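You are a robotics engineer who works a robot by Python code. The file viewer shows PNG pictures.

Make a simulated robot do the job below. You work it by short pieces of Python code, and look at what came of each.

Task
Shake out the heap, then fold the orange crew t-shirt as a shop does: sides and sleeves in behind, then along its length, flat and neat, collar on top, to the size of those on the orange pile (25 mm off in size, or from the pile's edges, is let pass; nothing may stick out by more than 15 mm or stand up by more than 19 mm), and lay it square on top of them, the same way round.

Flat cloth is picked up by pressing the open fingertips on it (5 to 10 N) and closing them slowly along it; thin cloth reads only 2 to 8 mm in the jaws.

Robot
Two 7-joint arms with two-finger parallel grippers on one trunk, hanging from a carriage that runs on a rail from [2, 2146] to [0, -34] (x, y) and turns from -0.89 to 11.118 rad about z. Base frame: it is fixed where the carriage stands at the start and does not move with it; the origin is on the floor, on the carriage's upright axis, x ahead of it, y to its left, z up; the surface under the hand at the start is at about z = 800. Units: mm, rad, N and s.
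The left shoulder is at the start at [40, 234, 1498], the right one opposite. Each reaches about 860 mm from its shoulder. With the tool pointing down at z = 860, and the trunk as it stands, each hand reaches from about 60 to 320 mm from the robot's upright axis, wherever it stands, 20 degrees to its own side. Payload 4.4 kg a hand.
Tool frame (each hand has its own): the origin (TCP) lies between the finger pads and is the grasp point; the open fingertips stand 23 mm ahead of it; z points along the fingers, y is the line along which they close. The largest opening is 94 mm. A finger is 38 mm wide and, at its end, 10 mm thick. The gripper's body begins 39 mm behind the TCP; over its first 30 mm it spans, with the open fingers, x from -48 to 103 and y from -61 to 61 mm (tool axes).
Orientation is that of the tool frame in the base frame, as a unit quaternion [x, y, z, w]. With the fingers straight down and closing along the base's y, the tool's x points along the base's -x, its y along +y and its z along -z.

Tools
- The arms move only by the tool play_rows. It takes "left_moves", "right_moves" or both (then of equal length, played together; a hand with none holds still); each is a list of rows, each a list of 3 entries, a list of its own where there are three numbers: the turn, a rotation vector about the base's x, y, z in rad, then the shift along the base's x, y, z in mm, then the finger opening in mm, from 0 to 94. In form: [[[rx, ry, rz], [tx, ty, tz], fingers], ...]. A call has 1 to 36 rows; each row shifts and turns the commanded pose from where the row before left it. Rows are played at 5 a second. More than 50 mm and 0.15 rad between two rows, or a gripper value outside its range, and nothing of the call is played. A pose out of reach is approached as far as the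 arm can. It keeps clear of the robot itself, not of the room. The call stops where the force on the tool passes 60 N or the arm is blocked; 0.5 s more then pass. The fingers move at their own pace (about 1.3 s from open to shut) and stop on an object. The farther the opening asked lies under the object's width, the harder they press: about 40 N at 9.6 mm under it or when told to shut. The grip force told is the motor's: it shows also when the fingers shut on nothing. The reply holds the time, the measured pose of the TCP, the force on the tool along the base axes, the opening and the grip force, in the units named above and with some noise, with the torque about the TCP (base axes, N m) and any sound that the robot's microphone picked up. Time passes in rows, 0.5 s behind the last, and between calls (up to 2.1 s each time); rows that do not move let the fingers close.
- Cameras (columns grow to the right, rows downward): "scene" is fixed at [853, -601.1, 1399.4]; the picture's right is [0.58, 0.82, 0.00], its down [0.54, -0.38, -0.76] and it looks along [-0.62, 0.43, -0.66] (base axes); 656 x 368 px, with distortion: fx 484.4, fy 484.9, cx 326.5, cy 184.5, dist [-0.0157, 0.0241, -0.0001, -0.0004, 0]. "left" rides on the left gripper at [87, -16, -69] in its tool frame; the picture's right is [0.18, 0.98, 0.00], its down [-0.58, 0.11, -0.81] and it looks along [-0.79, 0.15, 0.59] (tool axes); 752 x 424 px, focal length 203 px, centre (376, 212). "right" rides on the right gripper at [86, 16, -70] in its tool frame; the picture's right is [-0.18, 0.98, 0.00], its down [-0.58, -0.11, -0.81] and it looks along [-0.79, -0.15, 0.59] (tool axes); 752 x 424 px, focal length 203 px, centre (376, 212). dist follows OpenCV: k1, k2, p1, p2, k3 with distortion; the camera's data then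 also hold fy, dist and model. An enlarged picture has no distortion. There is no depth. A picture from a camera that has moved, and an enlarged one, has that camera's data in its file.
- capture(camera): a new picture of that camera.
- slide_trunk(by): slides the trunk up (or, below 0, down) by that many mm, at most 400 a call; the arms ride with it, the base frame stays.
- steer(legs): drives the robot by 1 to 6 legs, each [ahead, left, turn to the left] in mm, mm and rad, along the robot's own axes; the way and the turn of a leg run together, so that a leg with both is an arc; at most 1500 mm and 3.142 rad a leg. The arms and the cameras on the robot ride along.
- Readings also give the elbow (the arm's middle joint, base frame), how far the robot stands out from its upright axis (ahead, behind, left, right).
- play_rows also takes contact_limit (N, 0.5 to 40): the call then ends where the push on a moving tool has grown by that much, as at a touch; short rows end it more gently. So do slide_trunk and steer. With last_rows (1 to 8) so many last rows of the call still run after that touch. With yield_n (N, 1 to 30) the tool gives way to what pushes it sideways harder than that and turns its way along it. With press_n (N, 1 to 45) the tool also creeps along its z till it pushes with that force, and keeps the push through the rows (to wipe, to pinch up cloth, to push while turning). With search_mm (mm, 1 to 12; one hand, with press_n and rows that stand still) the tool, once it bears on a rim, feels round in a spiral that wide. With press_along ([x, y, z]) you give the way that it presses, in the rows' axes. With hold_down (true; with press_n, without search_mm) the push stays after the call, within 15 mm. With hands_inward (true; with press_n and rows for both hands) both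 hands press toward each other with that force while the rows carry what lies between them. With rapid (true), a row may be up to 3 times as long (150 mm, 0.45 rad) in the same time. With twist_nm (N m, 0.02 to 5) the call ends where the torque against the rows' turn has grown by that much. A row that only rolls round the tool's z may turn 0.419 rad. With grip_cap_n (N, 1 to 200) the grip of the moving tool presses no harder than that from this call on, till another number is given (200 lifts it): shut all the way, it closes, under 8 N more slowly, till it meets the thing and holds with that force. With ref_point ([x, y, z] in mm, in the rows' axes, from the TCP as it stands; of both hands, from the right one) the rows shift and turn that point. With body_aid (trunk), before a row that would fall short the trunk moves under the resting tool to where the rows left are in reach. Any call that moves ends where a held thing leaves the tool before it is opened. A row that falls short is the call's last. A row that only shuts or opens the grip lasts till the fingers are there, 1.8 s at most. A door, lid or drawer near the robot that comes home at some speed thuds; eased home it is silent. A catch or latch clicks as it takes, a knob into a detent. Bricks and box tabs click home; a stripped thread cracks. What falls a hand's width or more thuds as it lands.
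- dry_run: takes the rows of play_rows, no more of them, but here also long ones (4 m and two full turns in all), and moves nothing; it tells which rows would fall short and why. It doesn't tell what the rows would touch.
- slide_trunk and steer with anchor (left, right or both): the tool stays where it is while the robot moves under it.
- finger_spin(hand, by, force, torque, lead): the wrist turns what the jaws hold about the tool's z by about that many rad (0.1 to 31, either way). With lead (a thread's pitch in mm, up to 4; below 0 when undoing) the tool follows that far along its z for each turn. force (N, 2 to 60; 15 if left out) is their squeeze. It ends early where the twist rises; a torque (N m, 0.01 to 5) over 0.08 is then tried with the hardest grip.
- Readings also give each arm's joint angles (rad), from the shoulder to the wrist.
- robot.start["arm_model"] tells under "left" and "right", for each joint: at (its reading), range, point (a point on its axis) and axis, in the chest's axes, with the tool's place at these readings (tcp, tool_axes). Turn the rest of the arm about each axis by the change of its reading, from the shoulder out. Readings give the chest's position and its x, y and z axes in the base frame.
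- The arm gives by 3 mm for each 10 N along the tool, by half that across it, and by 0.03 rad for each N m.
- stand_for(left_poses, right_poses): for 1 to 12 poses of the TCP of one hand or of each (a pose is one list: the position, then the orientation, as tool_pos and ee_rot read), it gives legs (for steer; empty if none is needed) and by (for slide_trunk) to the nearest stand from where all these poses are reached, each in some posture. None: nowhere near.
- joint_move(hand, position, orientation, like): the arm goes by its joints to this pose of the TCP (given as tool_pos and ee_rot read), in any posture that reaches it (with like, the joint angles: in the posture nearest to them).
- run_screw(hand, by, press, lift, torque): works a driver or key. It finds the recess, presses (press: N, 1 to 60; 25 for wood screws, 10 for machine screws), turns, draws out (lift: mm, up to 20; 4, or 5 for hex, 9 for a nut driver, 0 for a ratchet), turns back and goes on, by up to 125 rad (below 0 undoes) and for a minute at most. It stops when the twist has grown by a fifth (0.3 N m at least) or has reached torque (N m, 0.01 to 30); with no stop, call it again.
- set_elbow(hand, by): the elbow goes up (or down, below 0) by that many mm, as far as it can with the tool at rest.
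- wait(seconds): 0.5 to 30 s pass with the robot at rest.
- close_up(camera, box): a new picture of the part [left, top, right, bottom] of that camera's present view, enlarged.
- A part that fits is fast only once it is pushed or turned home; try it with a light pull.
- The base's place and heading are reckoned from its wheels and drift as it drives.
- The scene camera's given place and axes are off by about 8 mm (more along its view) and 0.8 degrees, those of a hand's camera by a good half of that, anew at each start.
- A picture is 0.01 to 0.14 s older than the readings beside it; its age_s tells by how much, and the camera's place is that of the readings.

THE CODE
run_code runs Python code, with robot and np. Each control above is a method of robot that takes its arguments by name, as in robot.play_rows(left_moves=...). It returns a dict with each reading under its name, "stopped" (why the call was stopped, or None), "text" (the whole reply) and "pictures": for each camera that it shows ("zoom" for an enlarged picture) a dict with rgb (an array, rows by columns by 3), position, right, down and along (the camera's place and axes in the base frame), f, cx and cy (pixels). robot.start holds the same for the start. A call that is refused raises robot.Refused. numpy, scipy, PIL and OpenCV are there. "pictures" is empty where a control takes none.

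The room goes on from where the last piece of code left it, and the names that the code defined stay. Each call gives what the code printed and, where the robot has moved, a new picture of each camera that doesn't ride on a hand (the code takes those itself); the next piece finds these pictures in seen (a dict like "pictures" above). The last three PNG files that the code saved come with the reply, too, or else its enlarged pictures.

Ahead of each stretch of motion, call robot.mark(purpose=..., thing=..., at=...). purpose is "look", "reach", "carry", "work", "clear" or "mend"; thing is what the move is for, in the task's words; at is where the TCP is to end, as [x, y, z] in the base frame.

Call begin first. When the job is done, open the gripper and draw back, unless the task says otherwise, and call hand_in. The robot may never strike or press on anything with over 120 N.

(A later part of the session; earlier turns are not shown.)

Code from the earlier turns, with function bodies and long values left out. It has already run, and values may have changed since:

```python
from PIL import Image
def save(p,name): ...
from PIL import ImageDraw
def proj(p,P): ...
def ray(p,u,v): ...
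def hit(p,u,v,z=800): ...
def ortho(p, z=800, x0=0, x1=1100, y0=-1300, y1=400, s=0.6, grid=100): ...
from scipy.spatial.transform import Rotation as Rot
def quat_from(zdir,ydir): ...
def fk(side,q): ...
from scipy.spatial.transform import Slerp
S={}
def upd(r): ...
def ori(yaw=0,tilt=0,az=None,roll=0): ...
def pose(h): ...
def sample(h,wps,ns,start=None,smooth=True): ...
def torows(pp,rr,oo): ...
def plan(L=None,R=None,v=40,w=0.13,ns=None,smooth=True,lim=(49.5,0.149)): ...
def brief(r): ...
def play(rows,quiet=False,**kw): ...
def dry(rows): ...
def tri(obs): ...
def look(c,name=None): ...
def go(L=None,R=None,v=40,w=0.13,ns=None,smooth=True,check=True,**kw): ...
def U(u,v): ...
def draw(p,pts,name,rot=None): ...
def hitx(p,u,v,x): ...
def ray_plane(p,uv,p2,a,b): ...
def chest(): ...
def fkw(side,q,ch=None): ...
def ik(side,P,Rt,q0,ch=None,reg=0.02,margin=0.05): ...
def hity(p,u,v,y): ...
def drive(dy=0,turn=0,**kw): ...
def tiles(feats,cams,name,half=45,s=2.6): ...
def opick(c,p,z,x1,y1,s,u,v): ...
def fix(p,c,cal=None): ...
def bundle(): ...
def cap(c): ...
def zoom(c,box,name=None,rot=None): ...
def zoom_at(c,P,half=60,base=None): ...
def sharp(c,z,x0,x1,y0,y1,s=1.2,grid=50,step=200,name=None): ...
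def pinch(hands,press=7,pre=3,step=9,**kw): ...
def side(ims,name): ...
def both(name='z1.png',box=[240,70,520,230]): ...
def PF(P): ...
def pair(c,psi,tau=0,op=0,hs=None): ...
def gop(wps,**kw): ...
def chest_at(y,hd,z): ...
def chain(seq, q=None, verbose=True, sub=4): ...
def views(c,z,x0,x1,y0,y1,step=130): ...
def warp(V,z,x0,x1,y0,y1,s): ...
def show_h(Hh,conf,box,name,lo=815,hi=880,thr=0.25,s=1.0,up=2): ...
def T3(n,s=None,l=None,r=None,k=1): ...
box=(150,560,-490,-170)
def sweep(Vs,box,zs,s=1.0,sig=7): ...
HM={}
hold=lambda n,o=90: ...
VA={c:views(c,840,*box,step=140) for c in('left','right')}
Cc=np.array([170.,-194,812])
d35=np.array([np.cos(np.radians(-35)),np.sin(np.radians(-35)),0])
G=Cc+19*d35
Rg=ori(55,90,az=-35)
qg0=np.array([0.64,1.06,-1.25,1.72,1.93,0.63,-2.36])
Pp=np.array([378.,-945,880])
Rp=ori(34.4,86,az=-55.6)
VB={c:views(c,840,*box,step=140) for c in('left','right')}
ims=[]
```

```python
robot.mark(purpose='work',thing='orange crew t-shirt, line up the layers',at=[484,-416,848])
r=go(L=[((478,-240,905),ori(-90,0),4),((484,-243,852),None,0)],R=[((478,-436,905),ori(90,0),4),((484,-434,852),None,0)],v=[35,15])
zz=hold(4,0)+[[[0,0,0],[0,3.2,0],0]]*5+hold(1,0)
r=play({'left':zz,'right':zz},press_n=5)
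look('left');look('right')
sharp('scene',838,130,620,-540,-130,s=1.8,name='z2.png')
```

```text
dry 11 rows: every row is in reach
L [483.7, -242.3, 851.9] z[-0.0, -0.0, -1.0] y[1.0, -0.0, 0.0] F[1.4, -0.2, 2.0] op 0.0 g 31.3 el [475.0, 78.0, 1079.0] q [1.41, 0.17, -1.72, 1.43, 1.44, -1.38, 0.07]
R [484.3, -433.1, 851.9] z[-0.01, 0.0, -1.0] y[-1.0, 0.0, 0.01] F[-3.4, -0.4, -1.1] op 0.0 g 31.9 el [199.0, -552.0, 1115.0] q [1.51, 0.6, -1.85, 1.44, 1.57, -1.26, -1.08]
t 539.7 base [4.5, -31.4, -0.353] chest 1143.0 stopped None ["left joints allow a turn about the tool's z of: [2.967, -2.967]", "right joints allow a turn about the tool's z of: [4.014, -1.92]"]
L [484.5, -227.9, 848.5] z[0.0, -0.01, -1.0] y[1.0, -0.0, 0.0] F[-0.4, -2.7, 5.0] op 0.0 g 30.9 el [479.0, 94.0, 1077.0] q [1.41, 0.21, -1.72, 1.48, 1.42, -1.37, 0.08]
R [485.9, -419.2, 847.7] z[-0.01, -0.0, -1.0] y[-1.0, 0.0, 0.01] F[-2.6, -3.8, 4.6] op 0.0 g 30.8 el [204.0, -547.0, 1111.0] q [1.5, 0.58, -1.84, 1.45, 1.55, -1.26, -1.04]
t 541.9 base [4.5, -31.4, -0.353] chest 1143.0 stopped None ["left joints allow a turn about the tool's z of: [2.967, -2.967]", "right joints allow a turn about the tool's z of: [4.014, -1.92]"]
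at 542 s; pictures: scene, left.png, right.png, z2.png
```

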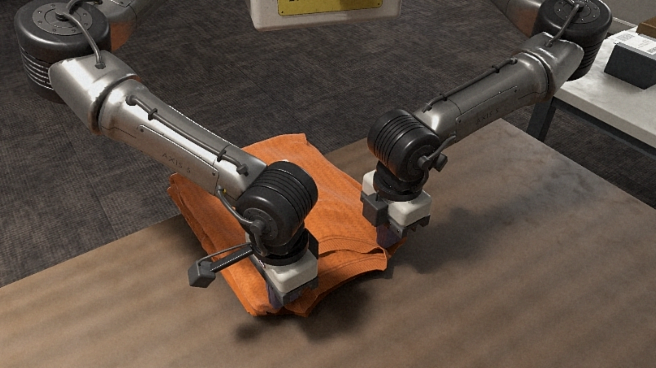

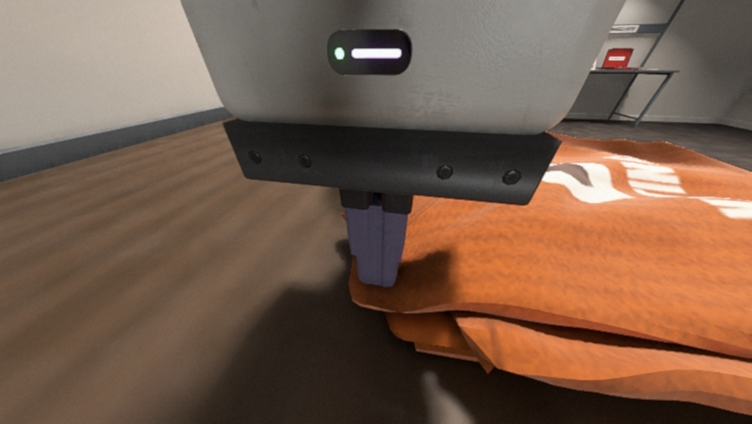

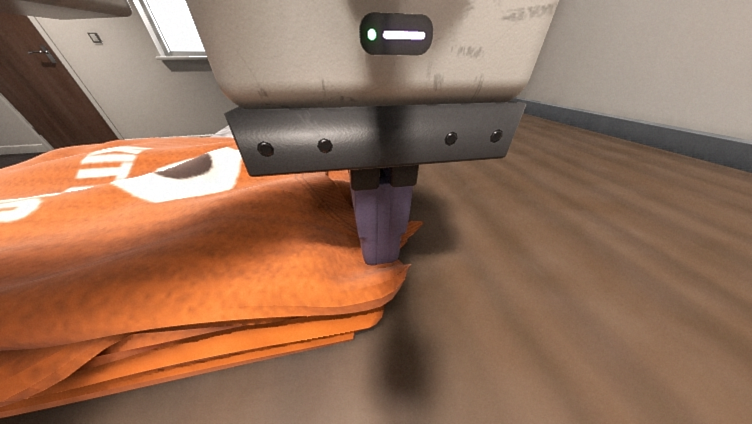

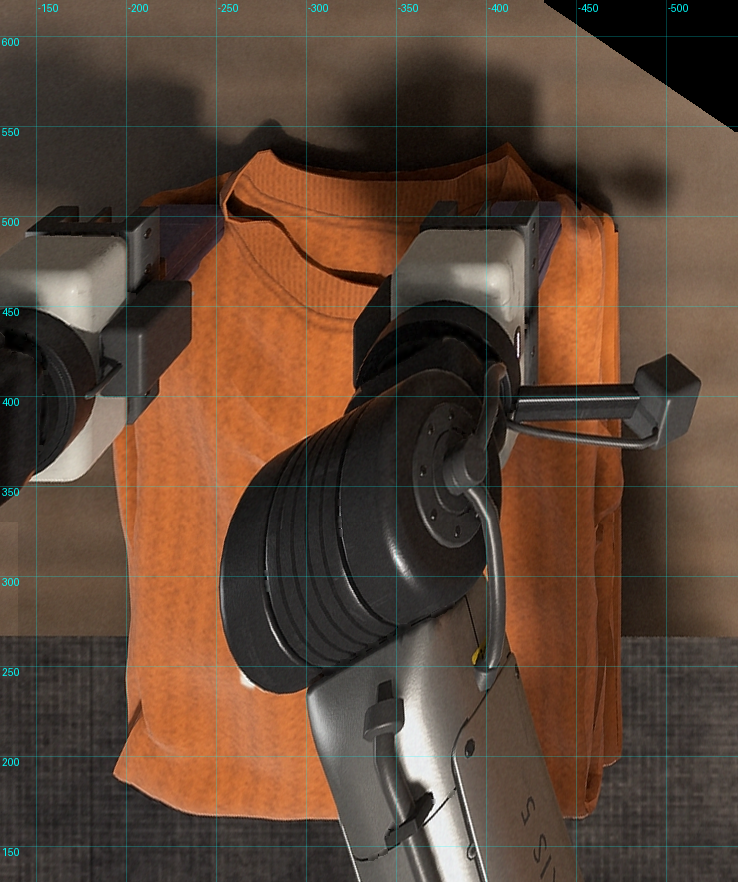

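```python
robot.mark(purpose='clear',thing='orange crew t-shirt',at=[350,-530,940])
r=go(L=[((484,-227,885),None,0),((410,-160,945),None,0)],R=[((485,-420,885),None,0),((350,-525,940),None,0)],v=[18,35])
zl=look('left');zr=look('right')
sharp('scene',836,130,620,-540,-130,s=1.8,name='z2.png')
```

```text
dry 9 rows: every row is in reach
L [407.2, -158.9, 943.1] z[0.0, -0.0, -1.0] y[1.0, -0.0, 0.0] F[0.9, -1.1, 1.7] op 0.0 g 31.7 el [493.0, 156.0, 1131.0] q [1.54, 0.38, -1.65, 1.96, 1.51, -1.5, 0.36]
R [347.3, -522.4, 936.3] z[-0.01, 0.0, -1.0] y[-1.0, 0.0, 0.01] F[-3.1, 0.3, -0.3] op 0.0 g 31.3 el [46.0, -630.0, 1157.0] q [1.68, 1.06, -1.84, 1.86, 1.57, -1.4, -1.13]
t 545.0 base [4.5, -31.4, -0.353] chest 1143.8 stopped None ["left joints allow a turn about the tool's z of: [3.316, -2.618]", "right joints allow a turn about the tool's z of: [4.014, -1.745]"]
at 545 s; pictures: scene, left.png, right.png, z2.png
```

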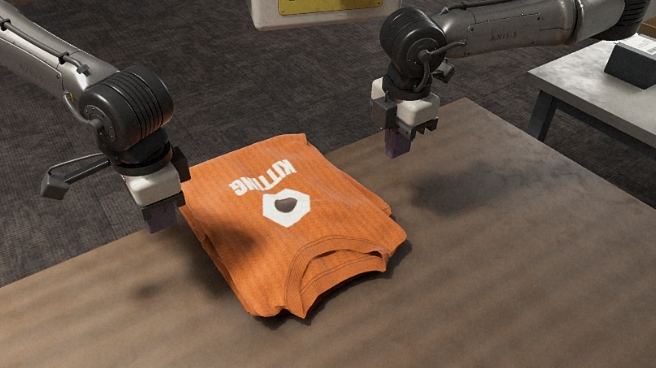

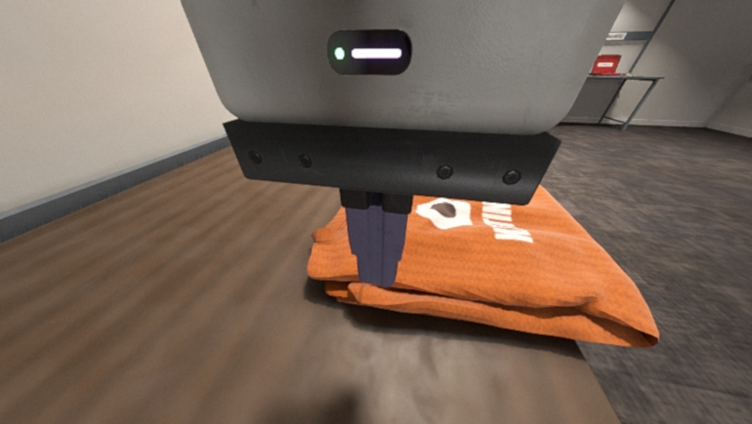

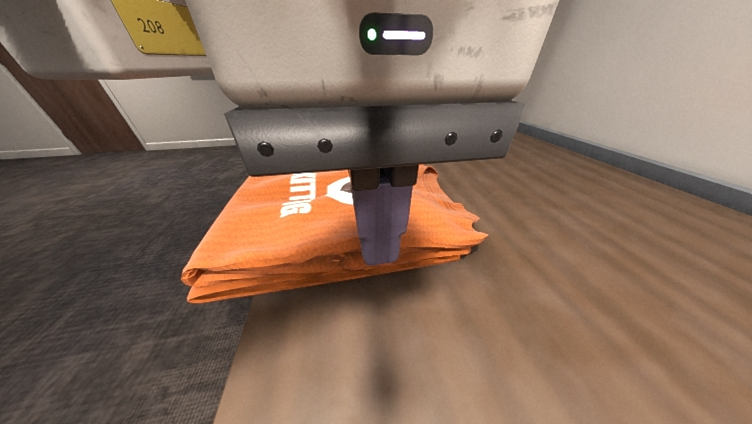

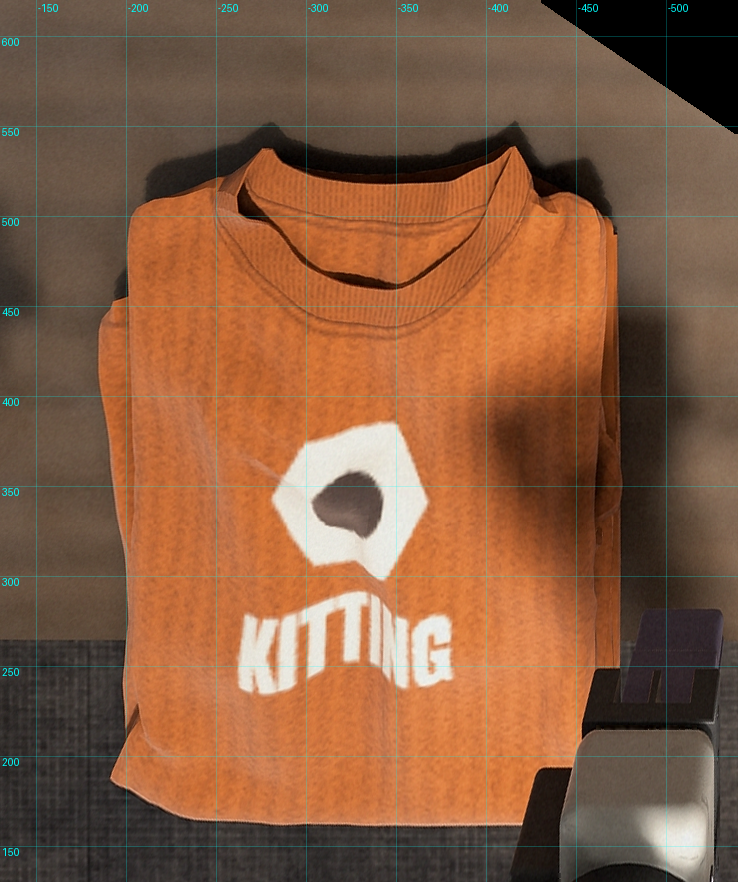

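```python
robot.mark(purpose='work',thing='orange crew t-shirt, tuck the edges in',at=[352,-471,847])
r=go(L=[((415,-150,870),None,35),((415,-152,846),None,35),((415,-184,846),None,35)],R=[((350,-502,872),None,18),((350,-500,847),None,18),((350,-470,847),None,18)],v=[28,14,7],smooth=False)
zoom('left',[220,40,540,240],'z1.png');zoom('right',[220,40,540,240],'z3.png')
r=go(L=[((415,-160,850),None,35),((400,-140,945),None,35)],R=[((350,-494,851),None,18),((340,-545,945),None,30)],v=[14,35])
sharp('scene',836,130,620,-540,-130,s=1.8,name='z2.png')
```

```text
dry 10 rows: every row is in reach
L [416.1, -182.8, 846.3] z[-0.0, -0.0, -1.0] y[1.0, -0.0, 0.0] F[0.4, 0.7, 1.7] op 35.0 g 0.1 el [485.0, 130.0, 1074.0] q [1.4, 0.3, -1.75, 1.8, 1.35, -1.39, 0.31]
R [350.2, -470.3, 847.4] z[-0.01, 0.0, -1.0] y[-1.0, 0.0, 0.01] F[-4.0, -1.7, -0.5] op 18.2 g 0.0 el [82.0, -619.0, 1120.0] q [1.52, 0.96, -1.89, 1.88, 1.43, -1.24, -0.97]
t 548.0 base [4.5, -31.4, -0.353] chest 1142.8 stopped None ["left joints allow a turn about the tool's z of: [3.316, -2.793]", "right joints allow a turn about the tool's z of: [4.014, -1.92]"]
dry 6 rows: every row is in reach
L [400.5, -141.6, 945.0] z[-0.0, -0.0, -1.0] y[1.0, -0.0, 0.0] F[0.6, 1.8, 1.3] op 35.0 g 0.0 el [493.0, 172.0, 1129.0] q [1.53, 0.42, -1.64, 2.02, 1.5, -1.51, 0.38]
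R [341.0, -546.0, 945.0] z[-0.01, 0.0, -1.0] y[-1.0, 0.0, 0.01] F[-2.4, -2.5, -2.3] op 30.1 g 0.0 el [31.0, -633.0, 1157.0] q [1.67, 1.1, -1.81, 1.83, 1.58, -1.42, -1.2]
t 550.4 base [4.5, -31.4, -0.353] chest 1145.2 stopped None ["left joints allow a turn about the tool's z of: [3.316, -2.618]", "right joints allow a turn about the tool's z of: [4.189, -1.745]"]
at 550 s; pictures: scene, z1.png, z3.png, z2.png
```

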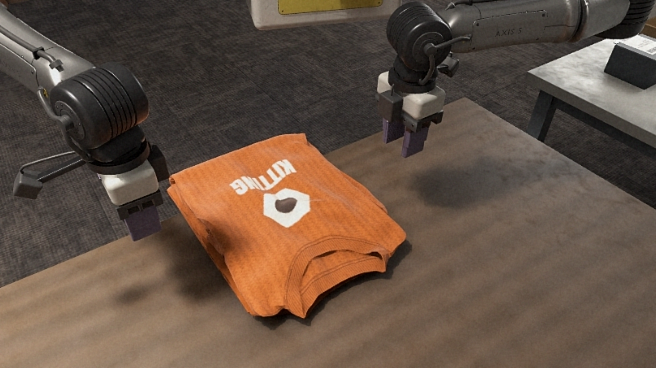

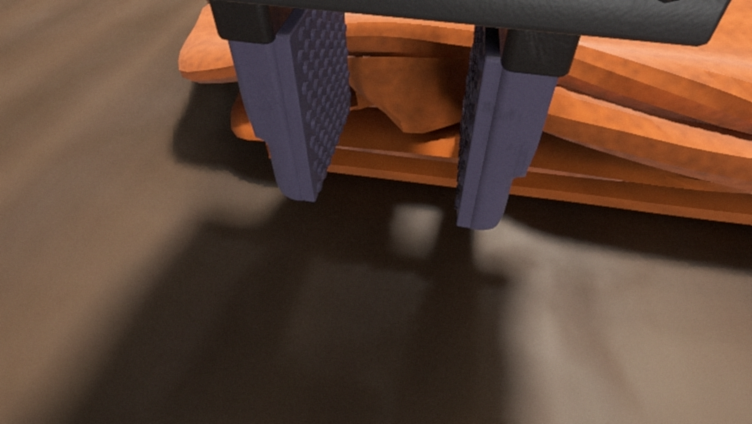

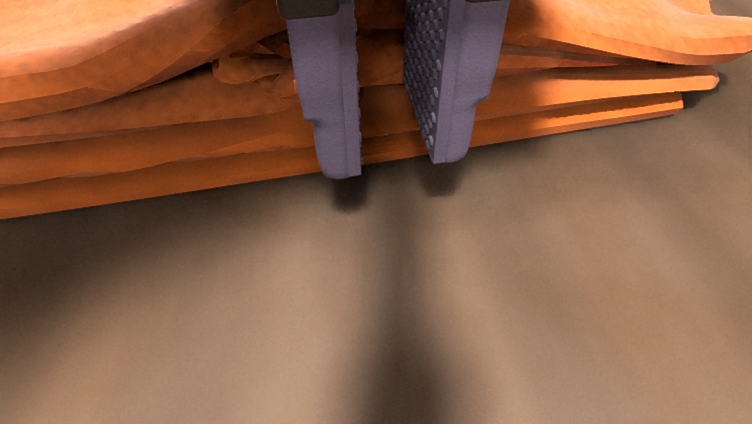

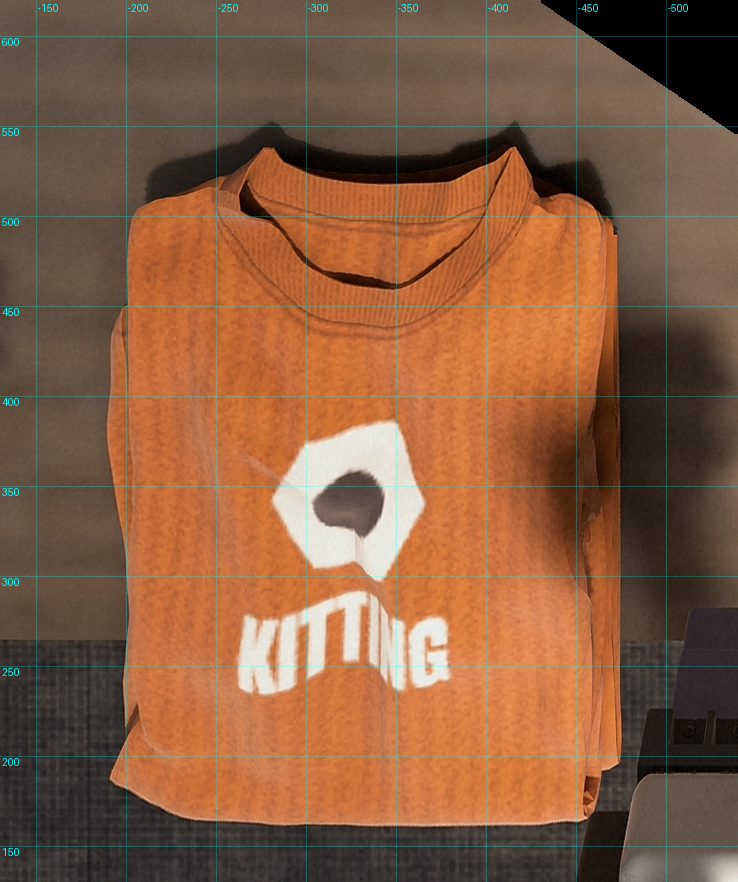

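```python
zl=zoom('left',[60,50,470,290],'z1.png');zr=zoom('right',[240,100,580,290],'z3.png');zs=zoom('scene',[160,160,300,330],'z2.png')
```

```text
at 550 s; pictures: z1.png, z3.png, z2.png
```

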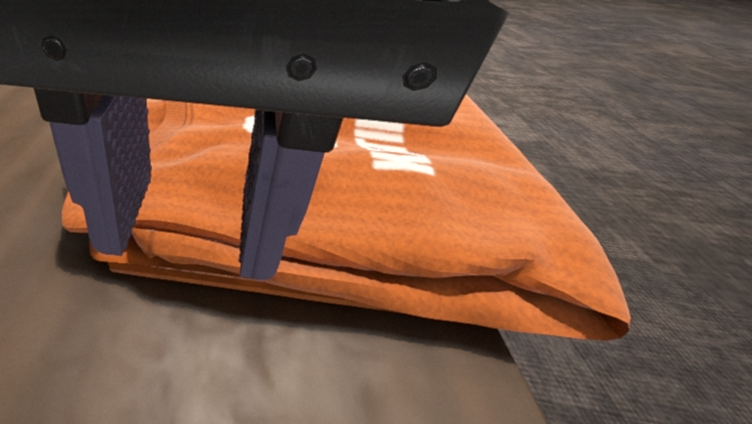

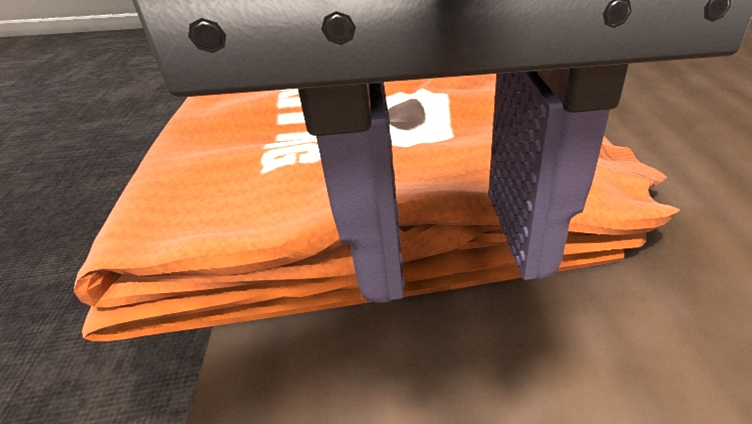

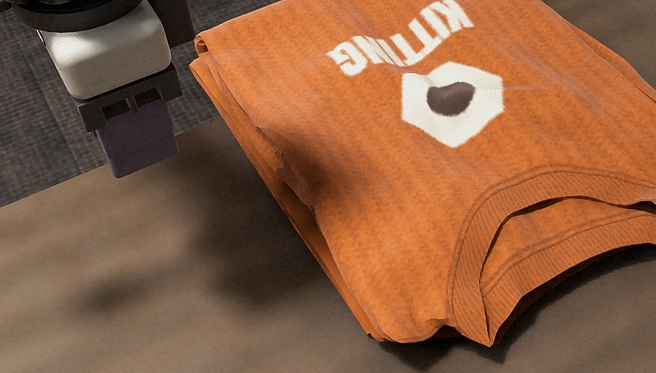

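```python
robot.mark(purpose='work',thing='orange crew t-shirt, pat flat',at=[340,-428,855])
r=go(L=[((385,-245,905),None,40),((382,-262,855),None,40)],R=[((340,-440,905),None,36),((340,-428,856),None,36)],v=[35,16])
r=play({'left':hold(6,40),'right':hold(6,36)},press_n=9)
robot.mark(purpose='clear',thing='orange crew t-shirt',at=[320,-500,1030])
r=go(L=[((382,-260,900),None,50),((330,-175,1060),ori(-90,8,az=-90),80)],R=[((340,-430,900),None,50),((330,-510,1040),ori(90,12,az=90),80)],v=[22,40])
zl=zoom('left',[190,0,510,200],'z1.png');zr=zoom('right',[240,20,550,210],'z3.png');sharp('scene',836,130,620,-540,-130,s=1.8,name='z2.png')
```

```text
dry 8 rows: every row is in reach
L [382.5, -262.3, 855.9] z[-0.0, -0.0, -1.0] y[1.0, -0.01, -0.0] F[0.7, -0.4, 6.8] op 38.8 g 0.0 el [465.0, 49.0, 1076.0] q [1.4, 0.08, -1.73, 1.63, 1.39, -1.41, 0.35]
R [340.8, -428.0, 856.7] z[-0.01, -0.0, -1.0] y[-1.0, 0.0, 0.01] F[-2.3, 0.5, 5.4] op 34.3 g 0.2 el [96.0, -614.0, 1126.0] q [1.53, 0.92, -1.9, 1.99, 1.4, -1.26, -0.82]
t 552.4 base [4.5, -31.4, -0.353] chest 1145.1 stopped None ["left joints allow a turn about the tool's z of: [3.316, -2.967]", "right joints allow a turn about the tool's z of: [3.84, -2.094]"]
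L [382.4, -262.3, 854.9] z[-0.0, -0.0, -1.0] y[1.0, -0.01, -0.0] F[1.3, -1.2, 8.2] op 38.8 g 0.0 el [465.0, 50.0, 1075.0] q [1.4, 0.08, -1.73, 1.63, 1.39, -1.4, 0.35]
R [340.7, -428.3, 855.3] z[-0.01, -0.0, -1.0] y[-1.0, 0.0, 0.01] F[-1.8, 0.1, 7.8] op 34.3 g 0.1 el [96.0, -614.0, 1125.0] q [1.53, 0.92, -1.9, 1.99, 1.4, -1.26, -0.82]
t 553.7 base [4.5, -31.4, -0.353] chest 1144.9 stopped None ["left joints allow a turn about the tool's z of: [3.316, -2.967]", "right joints allow a turn about the tool's z of: [3.84, -2.094]"]
dry 9 rows: every row is in reach
L [329.6, -173.6, 1057.7] z[0.0, -0.13, -0.99] y[1.0, 0.0, 0.0] F[-0.2, 0.3, 0.4] op 80.1 g 0.0 el [489.0, 131.0, 1183.0] q [1.66, 0.31, -1.43, 2.13, 1.66, -1.56, 0.61]
R [329.1, -509.1, 1037.1] z[-0.0, 0.21, -0.98] y[-1.0, -0.0, 0.0] F[-3.2, -0.9, -0.3] op 79.4 g 0.1 el [16.0, -635.0, 1179.0] q [1.78, 1.14, -1.69, 1.87, 1.87, -1.54, -1.19]
t 556.2 base [4.5, -31.4, -0.353] chest 1144.3 stopped None ["left joints allow a turn about the tool's z of: [3.491, -2.443]", "right joints allow a turn about the tool's z of: [4.189, -1.745]"]
at 556 s; pictures: scene, z1.png, z3.png, z2.png
```

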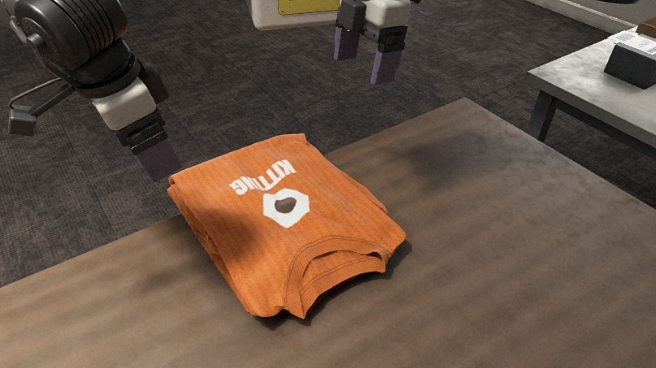

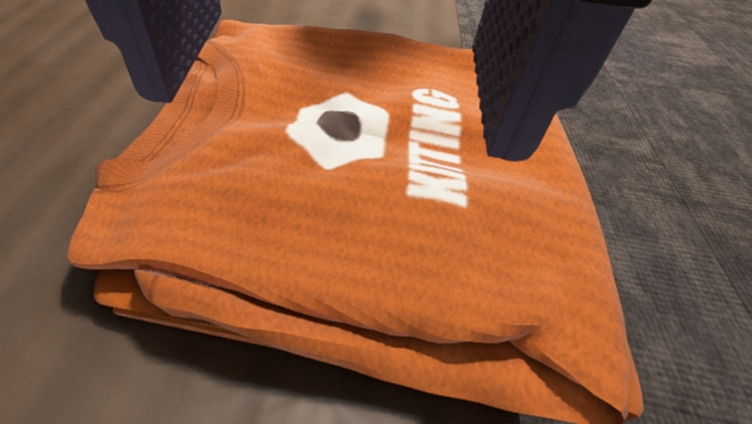

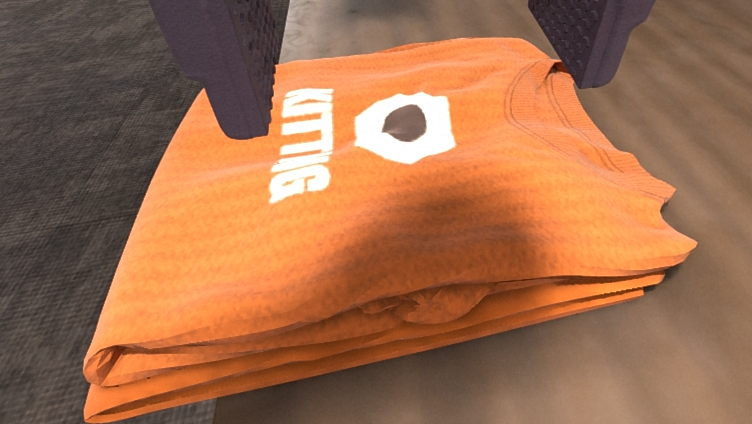

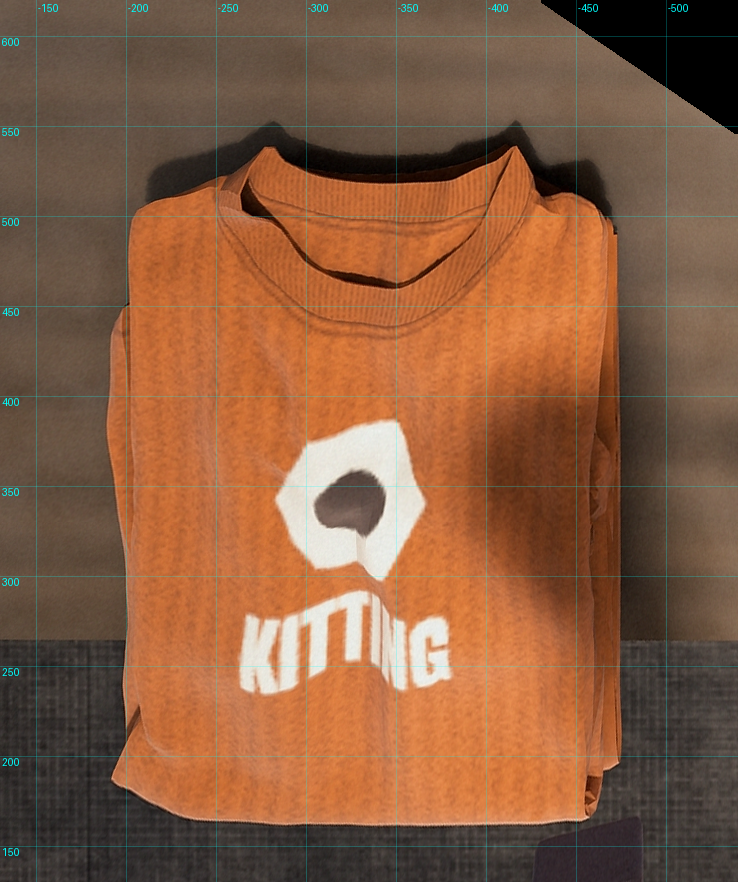

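```python
robot.mark(purpose='reach',thing='top shirt of the orange pile (tray), corner',at=G.tolist())
r=drive(dy=455,turn=0.25)
Rg=ori(55,90,az=-35); PG=Cc-45*d35
q0=np.array(S['right_joint angles'])
q1,e1,e2=ik('right',PG+[0,0,0],Rg,np.array([0.3,1.45,-1.5,1.95,2.15,1.55,-2.0]),margin=0.1)
print(q1.round(2),e1,e2)
WP=[]
for s in np.linspace(0,1,9):
    q=q0+(q1-q0)*s; p,R_,pts=fkw('right',q)
    print(round(s,2),p.round(),R_.as_matrix()[:,2].round(2),R_.as_matrix()[:,0].round(2),pts[3].round(),pts[5].round())
    WP.append((p,R_))
```

```text
L [355.3, 370.7, 1057.7] z[0.04, -0.13, -0.99] y[0.97, 0.26, 0.0] F[1.9, 1.2, 1.4] op 80.1 g 0.1 el [433.0, 706.0, 1182.0] q [1.66, 0.31, -1.43, 2.12, 1.66, -1.56, 0.61]
R [439.8, 46.7, 1037.1] z[-0.06, 0.2, -0.98] y[-0.97, -0.25, 0.0] F[-3.1, -1.2, -1.7] op 79.4 g 0.1 el [169.0, -153.0, 1179.0] q [1.78, 1.14, -1.69, 1.87, 1.87, -1.54, -1.19]
t 560.0 base [-3.2, 427.0, -0.092] chest 1144.4 stopped None []
[ 0.13  1.59 -1.68  2.03  2.05  1.76 -1.97] 0.005308335196125886 1.6462542369839e-05
0.0 [ 439.   47. 1037.] [-0.06  0.2  -0.98] [ 0.25 -0.95 -0.21] [ 168. -154. 1179.] [ 449.   14. 1195.]
0.12 [452.  69. 960.] [ 0.1   0.45 -0.89] [ 0.24 -0.88 -0.42] [ 152. -162. 1141.] [ 436.   -4. 1104.]
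0.25 [454.  75. 897.] [ 0.3   0.59 -0.75] [ 0.21 -0.81 -0.55] [ 128. -169. 1111.] [ 405.  -20. 1019.]
0.38 [443.  61. 846.] [ 0.53  0.59 -0.61] [ 0.15 -0.78 -0.61] [ 100. -174. 1090.] [357. -34. 945.]
0.5 [417.  27. 804.] [ 0.74  0.45 -0.5 ] [ 0.07 -0.79 -0.6 ] [  70. -177. 1080.] [296. -45. 885.]
0.62 [370. -21. 775.] [ 0.89  0.2  -0.41] [-0.06 -0.84 -0.54] [  40. -180. 1078.] [226. -54. 840.]
0.75 [304. -77. 763.] [ 0.95 -0.09 -0.31] [-0.22 -0.88 -0.41] [  15. -182. 1086.] [151. -62. 814.]
0.88 [ 222. -129.  775.] [ 0.91 -0.37 -0.18] [-0.4  -0.89 -0.23] [  -5. -183. 1100.] [ 74. -69. 804.]
1.0 [ 133. -168.  812.] [ 0.82 -0.57 -0.  ] [-0.57 -0.82  0.  ] [ -17. -184. 1120.] [  0. -75. 812.]
at 560 s; pictures: scene
```

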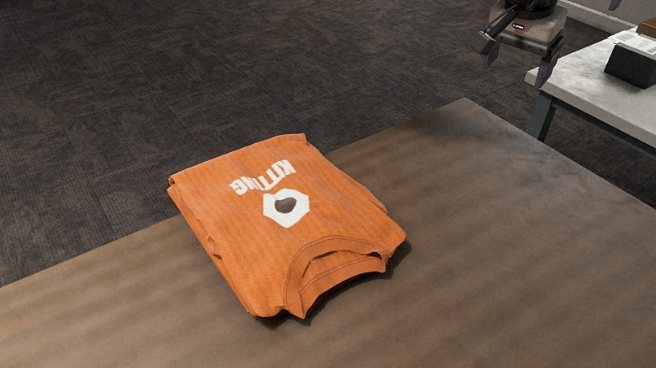

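```python
RW=[((390,20,1005),WP[2][1],80),((290,-45,960),WP[4][1],80),((175,-115,905),WP[6][1],80),((128,-155,850),WP[7][1],80),(Cc-52*d35,Rg,80)]
rows=plan(R=RW); d=dry(rows)
# clearance check of the gripper against table and shirt
pp,rr,_=sample('right',RW,np.array([4,4,4,4,4]))
pts=np.array([[x,y,z] for x in(-48,103) for y in(-61,61) for z in(-39,-69)]+[[x,y,23] for x in(-19,19) for y in(-50,50)]+[[110,16,-70],[110,40,-90],[110,-10,-90]])
for p,R_ in zip(pp,rr):
    Q=p+R_.apply(pts); m=(Q[:,0]>205); m2=(Q[:,0]>150)&(Q[:,1]<-165)
    print(p.round(),Q[m,2].min().round() if m.any() else '-',Q[m2,2].min().round() if m2.any() else '-')
```

```text
dry 21 rows: right hand would fall short: row 16, 17, 18, 19, 20, 21 (row 16: joint 2 at its end (1 is at the shoulder); short by 8.0 mm and 0.035 rad; another posture of the arm reaches the last pose; with body_aid the robot looks for a place from which the rows are in reach)
[ 440.   47. 1037.] 1010.0 -
[ 432.   43. 1030.] 998.0 -
[ 420.   37. 1023.] 985.0 -
[ 406.   29. 1014.] 972.0 -
[ 390.   20. 1005.] 955.0 -
[370.   8. 995.] 938.0 -
[345.  -9. 984.] 919.0 -
[318. -27. 972.] 899.0 -
[290. -45. 960.] 879.0 945.0
[260. -63. 947.] 891.0 901.0
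[227. -82. 933.] 876.0 896.0
[ 197. -100.  919.] 942.0 936.0
[ 175. -115.  905.] 948.0 -
[ 158. -128.  891.] - 922.0
[ 143. -139.  876.] - 910.0
[ 132. -149.  862.] - 899.0
[ 128. -155.  850.] - -
[ 128. -159.  839.] - -
[ 128. -161.  829.] - -
[ 127. -163.  820.] - -
[ 127. -164.  812.] - -
at 560 s; pictures: scene
```

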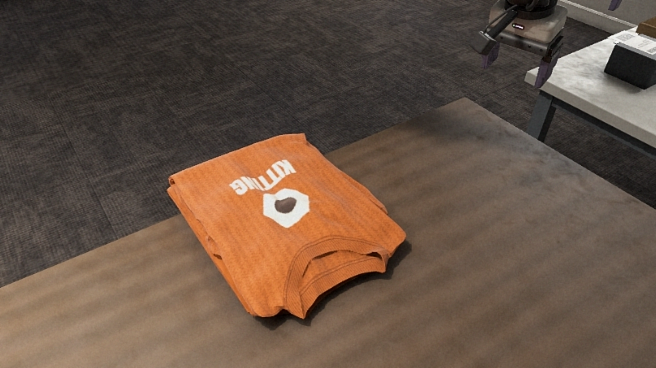

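```python
def tryp(RW,**k):
    rows=plan(R=RW,**k); d=dry(rows); return rows
end=(Cc-52*d35,Rg,80)
tryp([((380,10,990),WP[2][1],80),((270,-40,925),WP[4][1],80),((150,-100,850),WP[6][1],80),((125,-150,815),WP[7][1],80),end])
tryp([((300,-60,1000),ori(80,25,az=0),80),((130,-140,930),ori(60,45,az=-30),80),((115,-155,830),ori(55,65,az=-35),80),end])
tryp([((300,-90,1020),ori(80,15,az=-40),80),((110,-170,960),ori(50,35,az=-50),80),((100,-185,830),ori(45,65,az=-50),80),end])
for tl,az in[(90,-45),(84,-35),(84,-45),(90,-50)]:
    dd=np.array([np.cos(np.radians(az)),np.sin(np.radians(az)),0])
    print(tl,az)
    tryp([((300,-90,1020),ori(80,15,az=-40),80),((120,-150,950),ori(50,40,az=-50),80),((110,-150,840),ori(45,70,az=-50),80),(Cc-52*dd,ori(90+az,tl,az=az),80),(Cc+19*dd,None,80),(Cc+19*dd+[0,0,80],None,80)])
```

```text
dry 21 rows: right hand would fall short: row 15, 16, 17, 18, 19, 20, 21 (row 15: joint 2, 7 at its end (1 is at the shoulder); short by 5.0 mm and 0.017 rad; another posture of the arm reaches the last pose; with body_aid the robot looks for a place from which the rows are in reach)
dry 19 rows: right hand would fall short: row 17, 18, 19 (row 17: joint 2, 3 at its end (1 is at the shoulder); short by 5.0 mm and 0.07 rad; another posture of the arm reaches the last pose; with body_aid the robot looks for a place from which the rows are in reach)
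dry 20 rows: right hand would fall short: row 18, 19, 20 (row 18: joint 2, 3 at its end (1 is at the shoulder); short by 6.0 mm and 0.07 rad; another posture of the arm reaches the last pose; with body_aid the robot looks for a place from which the rows are in reach)
90 -45
dry 24 rows: right hand would fall short: row 10, 11, 12, 13 (row 10: joint 4 at its end (1 is at the shoulder); short by 20.0 mm and 0.07 rad; another posture of the arm reaches the last pose; with body_aid the robot looks for a place from which the rows are in reach)
84 -35
dry 24 rows: right hand would fall short: row 10, 11, 12, 13 (row 10: joint 4 at its end (1 is at the shoulder); short by 20.0 mm and 0.07 rad; another posture of the arm reaches the last pose; with body_aid the robot looks for a place from which the rows are in reach)
84 -45
dry 24 rows: right hand would fall short: row 10, 11, 12, 13 (row 10: joint 4 at its end (1 is at the shoulder); short by 20.0 mm and 0.07 rad; another posture of the arm reaches the last pose; with body_aid the robot looks for a place from which the rows are in reach)
90 -50
dry 24 rows: right hand would fall short: row 10, 11, 12, 13 (row 10: joint 4 at its end (1 is at the shoulder); short by 20.0 mm and 0.07 rad; another posture of the arm reaches the last pose; with body_aid the robot looks for a place from which the rows are in reach)
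at 560 s; pictures: scene
```

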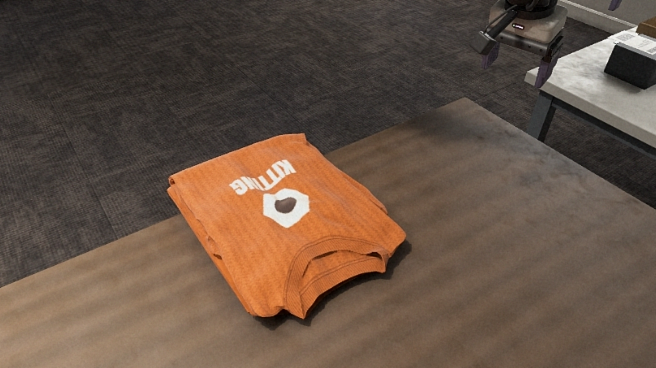

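```python
def virt(RW,dy=0,turn=0,dz=0):
    b=np.array(S['robot x, y, heading']); c=np.array([b[0],b[1],0]); Ri=Rot.from_euler('z',-turn); out=[]
    for p,R_,o in RW:
        out.append((c+Ri.apply(np.array(p,float)-c-[0,dy,dz]),Ri*R_ if R_ is not None else None,o))
    return out
for dy,turn in[(100,0),(160,0),(60,-0.25),(120,-0.25),(60,-0.5)]:
    print(dy,turn)
    RW=[((300,10,975),ori(78,42,az=20),80),((170,-105,905),WP[6][1],80),((128,-155,850),WP[7][1],80),(Cc-52*d35,Rg,80),(Cc+19*d35,Rg,80),(Cc+19*d35+[0,0,85],Rg,80)]
    tryp(virt(RW,dy,turn))
```

```text
100 0
dry 23 rows: right hand would fall short: row 15, 16, 17, 18 (row 15: joint 2, 7 at its end (1 is at the shoulder); short by 18.0 mm and 0.087 rad; another posture of the arm reaches the last pose; with body_aid the robot looks for a place from which the rows are in reach)
160 0
dry 23 rows: right hand would fall short: row 16, 17, 18 (row 16: joint 2, 7 at its end (1 is at the shoulder); short by 11.0 mm and 0.087 rad; another posture of the arm reaches the last pose; with body_aid the robot looks for a place from which the rows are in reach)
60 -0.25
dry 22 rows: right hand would fall short: row 14, 16, 17, 18, 19 (row 14: joint 3 at its end (1 is at the shoulder); short by 15.0 mm and 0.087 rad; another posture of the arm reaches the last pose; with body_aid the robot looks for a place from which the rows are in reach)
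120 -0.25
dry 22 rows: right hand would fall short: row 17, 18, 19 (row 17: joint 2, 3, 7 at its end (1 is at the shoulder); short by 8.0 mm and 0.122 rad; another posture of the arm reaches the last pose; with body_aid the robot looks for a place from which the rows are in reach)
60 -0.5
dry 21 rows: every row is in reach
at 560 s; pictures: scene
```

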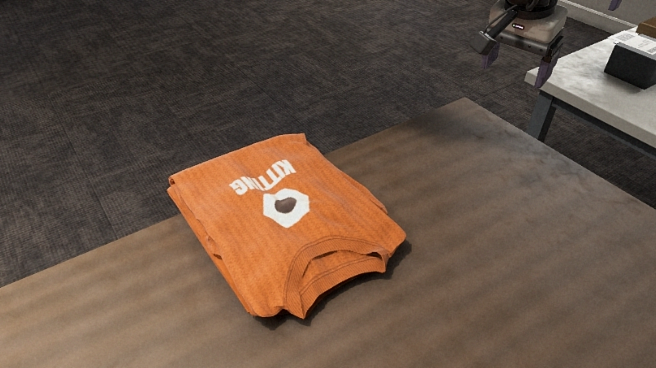

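```python
import io,contextlib,time
gp=np.array([[x,y,z] for x in(-48,103) for y in(-61,61) for z in(-39,-69)]+[[x,y,23] for x in(-19,19) for y in(-50,50)]+[[110,16,-70],[110,40,-90],[110,-10,-90]])
def clear_ok(RW):
    pp,rr,_=sample('right',RW,np.full(len(RW),6))
    for p,R_ in zip(pp,rr):
        Q=p+R_.apply(gp); m=(Q[:,0]>205)&(Q[:,2]<825); m2=(Q[:,0]>150)&(Q[:,1]<-168)&(Q[:,2]<875)
        if m.any() or m2.any(): return False
    return True
def qdry(RW):
    with contextlib.redirect_stdout(io.StringIO()):
        rows=plan(R=RW); d=dry(rows)
    return d['text'],len(rows['right'])
rng=np.random.default_rng(1); ok=[];t0=time.time();n=0
R0_=pose('right')[1]
while time.time()-t0<100 and n<90:
    w1=np.array([280,-30,980])+rng.normal(0,1,3)*[50,70,25]; w2=np.array([120,-130,900])+rng.normal(0,1,3)*[40,60,35]
    sl=Slerp([0,1],Rot.concatenate([R0_,Rg]))
    r1=Rot.from_rotvec(rng.normal(0,0.3,3))*sl(rng.uniform(.2,.7)); r2=Rot.from_rotvec(rng.normal(0,0.25,3))*sl(rng.uniform(.55,1))
    RW=[(w1,r1,80),(w2,r2,80),(Cc-55*d35,Rg,80)]
    if not clear_ok(RW): continue
    n+=1
    t,k=qdry(RW+[(Cc+19*d35,Rg,80),(Cc+19*d35+[0,0,85],Rg,80)])
    if 'every row' in t: ok.append((k,RW)); print(k,w1.round(),r1.as_matrix()[:,2].round(2),w2.round(),r2.as_matrix()[:,2].round(2))
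print(n,len(ok))
```

```text
30 [ 379. -142.  994.] [ 0.98 -0.12  0.15] [ 158. -107.  941.] [ 0.98 -0.14 -0.11]
29 [ 363. -101.  935.] [ 0.38 -0.66 -0.65] [157. -74. 873.] [ 0.47 -0.84  0.27]
31 [309. -89. 961.] [ 0.66 -0.41 -0.63] [  41. -184.  927.] [ 0.61 -0.18 -0.77]
26 [288. -35. 955.] [ 0.61  0.55 -0.57] [155. -87. 945.] [ 0.86 -0.16 -0.49]
90 4
at 560 s; pictures: scene
```

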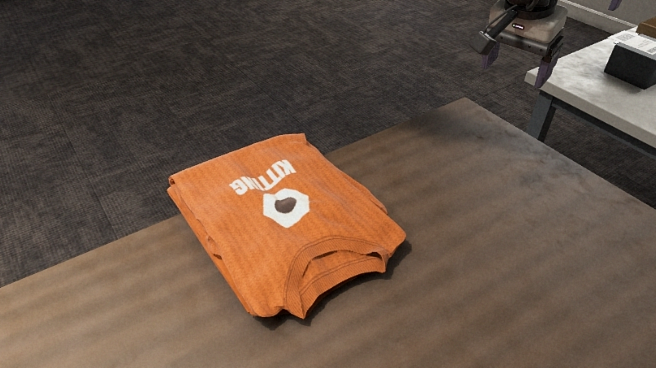

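```python
pile_pose=virt([(np.array([372.,-936,905]),ori(34.4,90,az=-55.6),80),(np.array([400.,-975,875]),ori(34.4,84,az=-55.6),80)],dy=-458,turn=0,dz=-90)
for k,RW in ok:
    good=0;good2=0
    for i in range(8):
        RW2=[(w[0]+rng.normal(0,8,3),Rot.from_rotvec(rng.normal(0,0.04,3))*w[1],80) for w in RW[:2]]+RW[2:]
        t,_=qdry(RW2+[(Cc+19*d35,Rg,80),(Cc+19*d35+[0,0,85],Rg,80)]); good+='every row' in t
    t,n=qdry(RW+[(Cc+19*d35,Rg,80),(Cc+19*d35+[0,0,85],Rg,80)]+pile_pose)
    print(k,good,n,t[:200])
RW=virt([((300,10,975),ori(78,42,az=20),80),((170,-105,905),WP[6][1],80),((128,-155,850),WP[7][1],80),(Cc-52*d35,Rg,80),(Cc+19*d35,Rg,80),(Cc+19*d35+[0,0,85],Rg,80)],60,-0.5)
print(qdry(RW+pile_pose))
```

```text
30 7 42 every row is in reach
29 4 41 right hand would fall short: row 21 (row 21: joint 1 at its end (1 is at the shoulder); short by 14.0 mm and 0.017 rad; another posture of the arm reaches the last pose; with body_aid the robot looks 
31 6 43 every row is in reach
26 5 38 every row is in reach
('every row is in reach', 35)
at 560 s; pictures: scene
```

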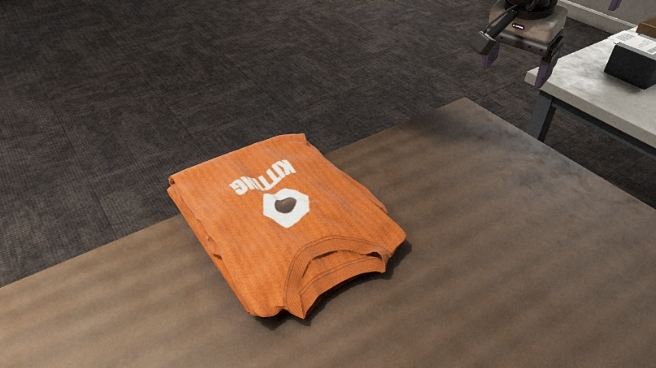

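```python
RW=ok[3][1]
rows=plan(R=RW); 
ext=rows['right']+[[[0,0,0],(37*d35).tolist(),80]]*2+[[[0,0,0],[0,0,42],80]]*2
d=dry({'right':ext})
if 'every row' in d['text']:
    r=play(rows)
    zr=look('right'); zs=zoom('scene',[240,60,400,200],'z1.png')
```

```text
dry 25 rows: every row is in reach
L [355.4, 371.6, 1057.7] z[0.03, -0.13, -0.99] y[0.97, 0.26, -0.0] F[1.3, -0.3, 1.9] op 80.1 g 0.0 el [433.0, 706.0, 1182.0] q [1.66, 0.31, -1.43, 2.12, 1.66, -1.56, 0.61]
R [125.1, -161.6, 811.7] z[0.82, -0.57, 0.01] y[0.01, -0.0, -1.0] F[-0.3, -2.4, 1.0] op 79.4 g 0.1 el [-23.0, -183.0, 1117.0] q [1.02, 1.59, -2.58, 2.04, 2.02, 1.78, -1.98]
t 565.2 base [-3.2, 427.1, -0.091] chest 1144.6 stopped None ["right joints allow a turn about the tool's z of: [4.887, -0.873]"]
at 565 s; pictures: scene, right.png, z1.png
```

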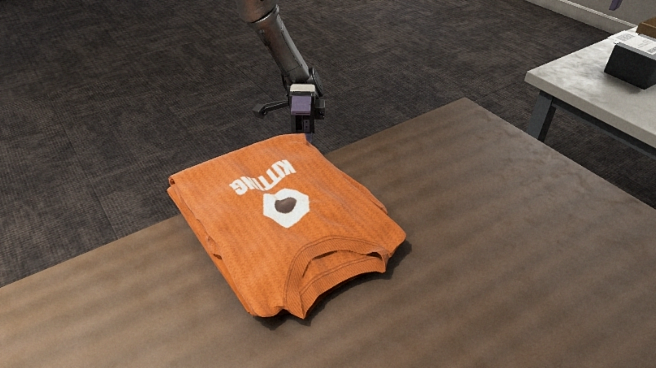

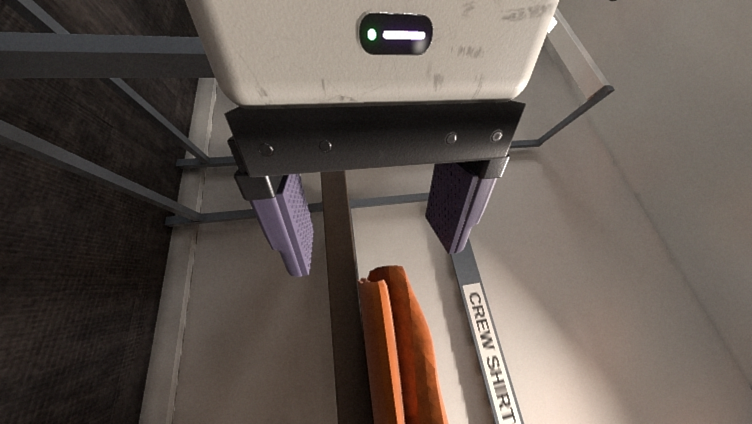

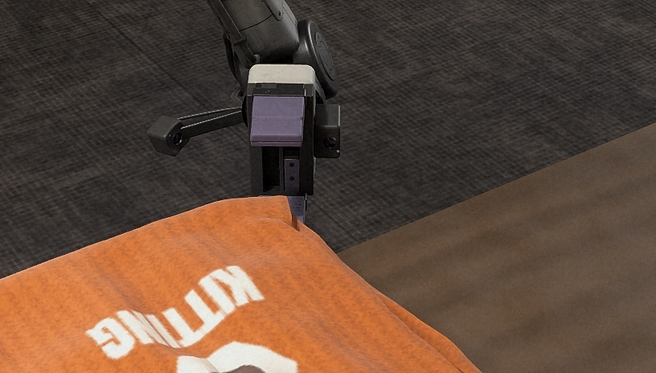

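```python
p,R_=pose('right')
zs=zoom('scene',[265,85,345,165]); im=Image.fromarray(zs['rgb']).resize((1312,746),Image.BICUBIC); d=ImageDraw.Draw(im)
for y in(-40,-50,40,50):
    uv=proj(zs,p+R_.apply([[-19,y,23],[19,y,23]]))*2+0.5; d.line([tuple(uv[0]),tuple(uv[1])],fill=(0,255,0))
for z in(799,819):
    uv=proj(zs,np.array([[170,-260,z],[170,-194,z],[240,-194,z]]))*2; d.line([tuple(u) for u in uv],fill=(0,255,255))
im.save('z1.png')
zr=zoom('right',[300,60,440,220]); im=Image.fromarray(zr['rgb']); d=ImageDraw.Draw(im)
for z in(799,819):
    uv=proj(zr,np.array([[170,-215,z],[170,-194,z],[480,-194,z]])); d.line([tuple(u) for u in uv],fill=(0,255,255))
im.rotate(180).save('z2.png')
```

```text
at 565 s; pictures: z1.png, z2.png
```

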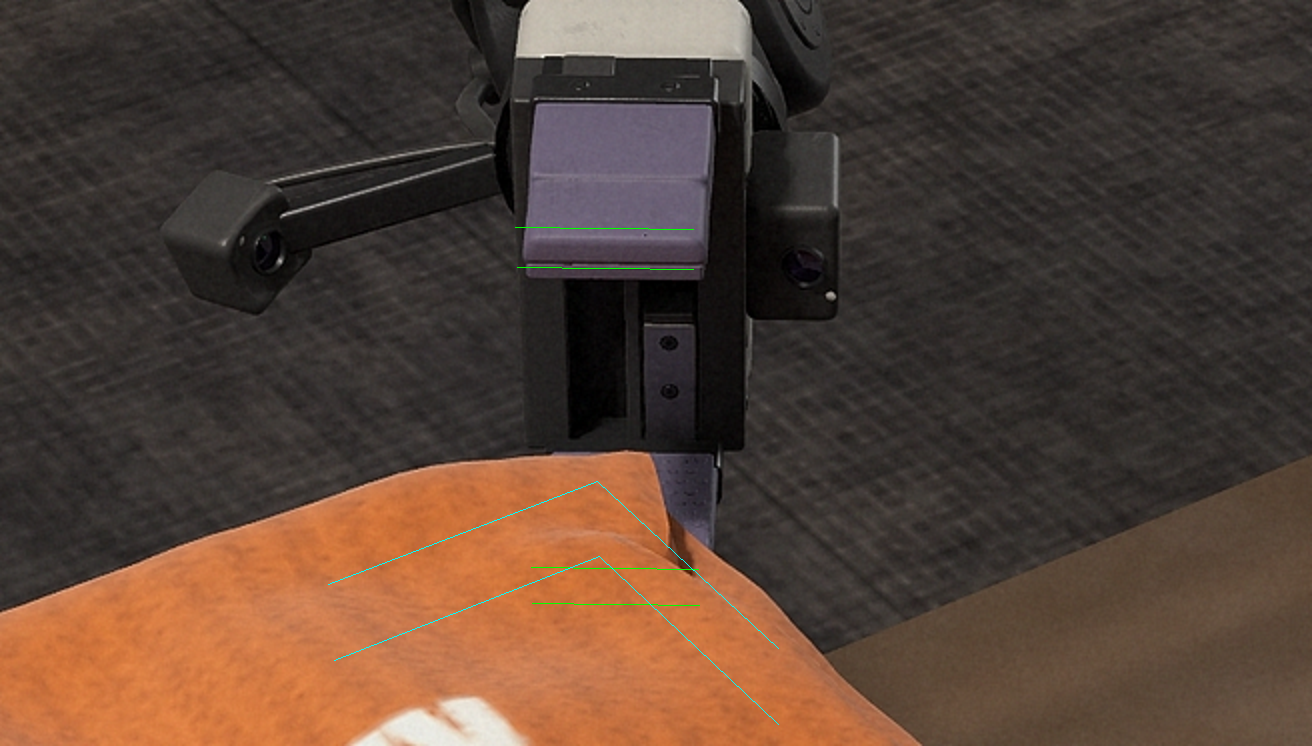

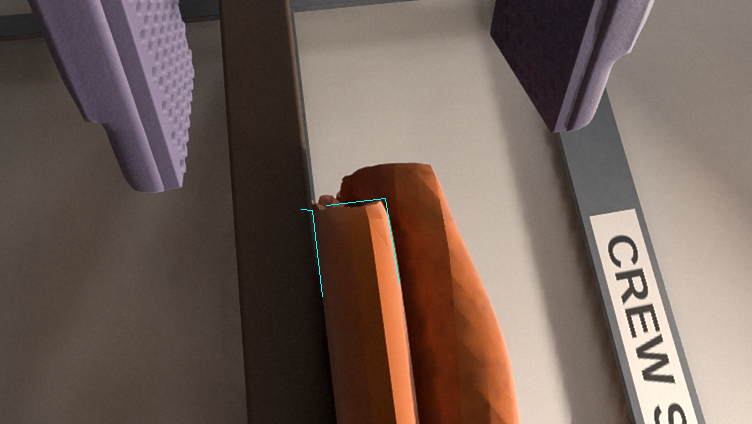

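```python
G=Cc+19*d35
for dz in(0,-90):
    pile_pose=virt([(np.array([372.,-936,905]),ori(34.4,90,az=-55.6),80),(np.array([400.,-975,875]),ori(34.4,84,az=-55.6),80)],dy=-458,turn=0,dz=dz)
    print(qdry([(G,Rg,80),(G+[0,0,85],ori(55,94,az=-35),80)]+pile_pose))
print(qdry([(G,Rg,80),(G+[0,0,15],ori(55,95,az=-35),80)]))
```

```text
('every row is in reach', 17)
('every row is in reach', 18)
('every row is in reach', 4)
at 565 s; pictures: scene
```

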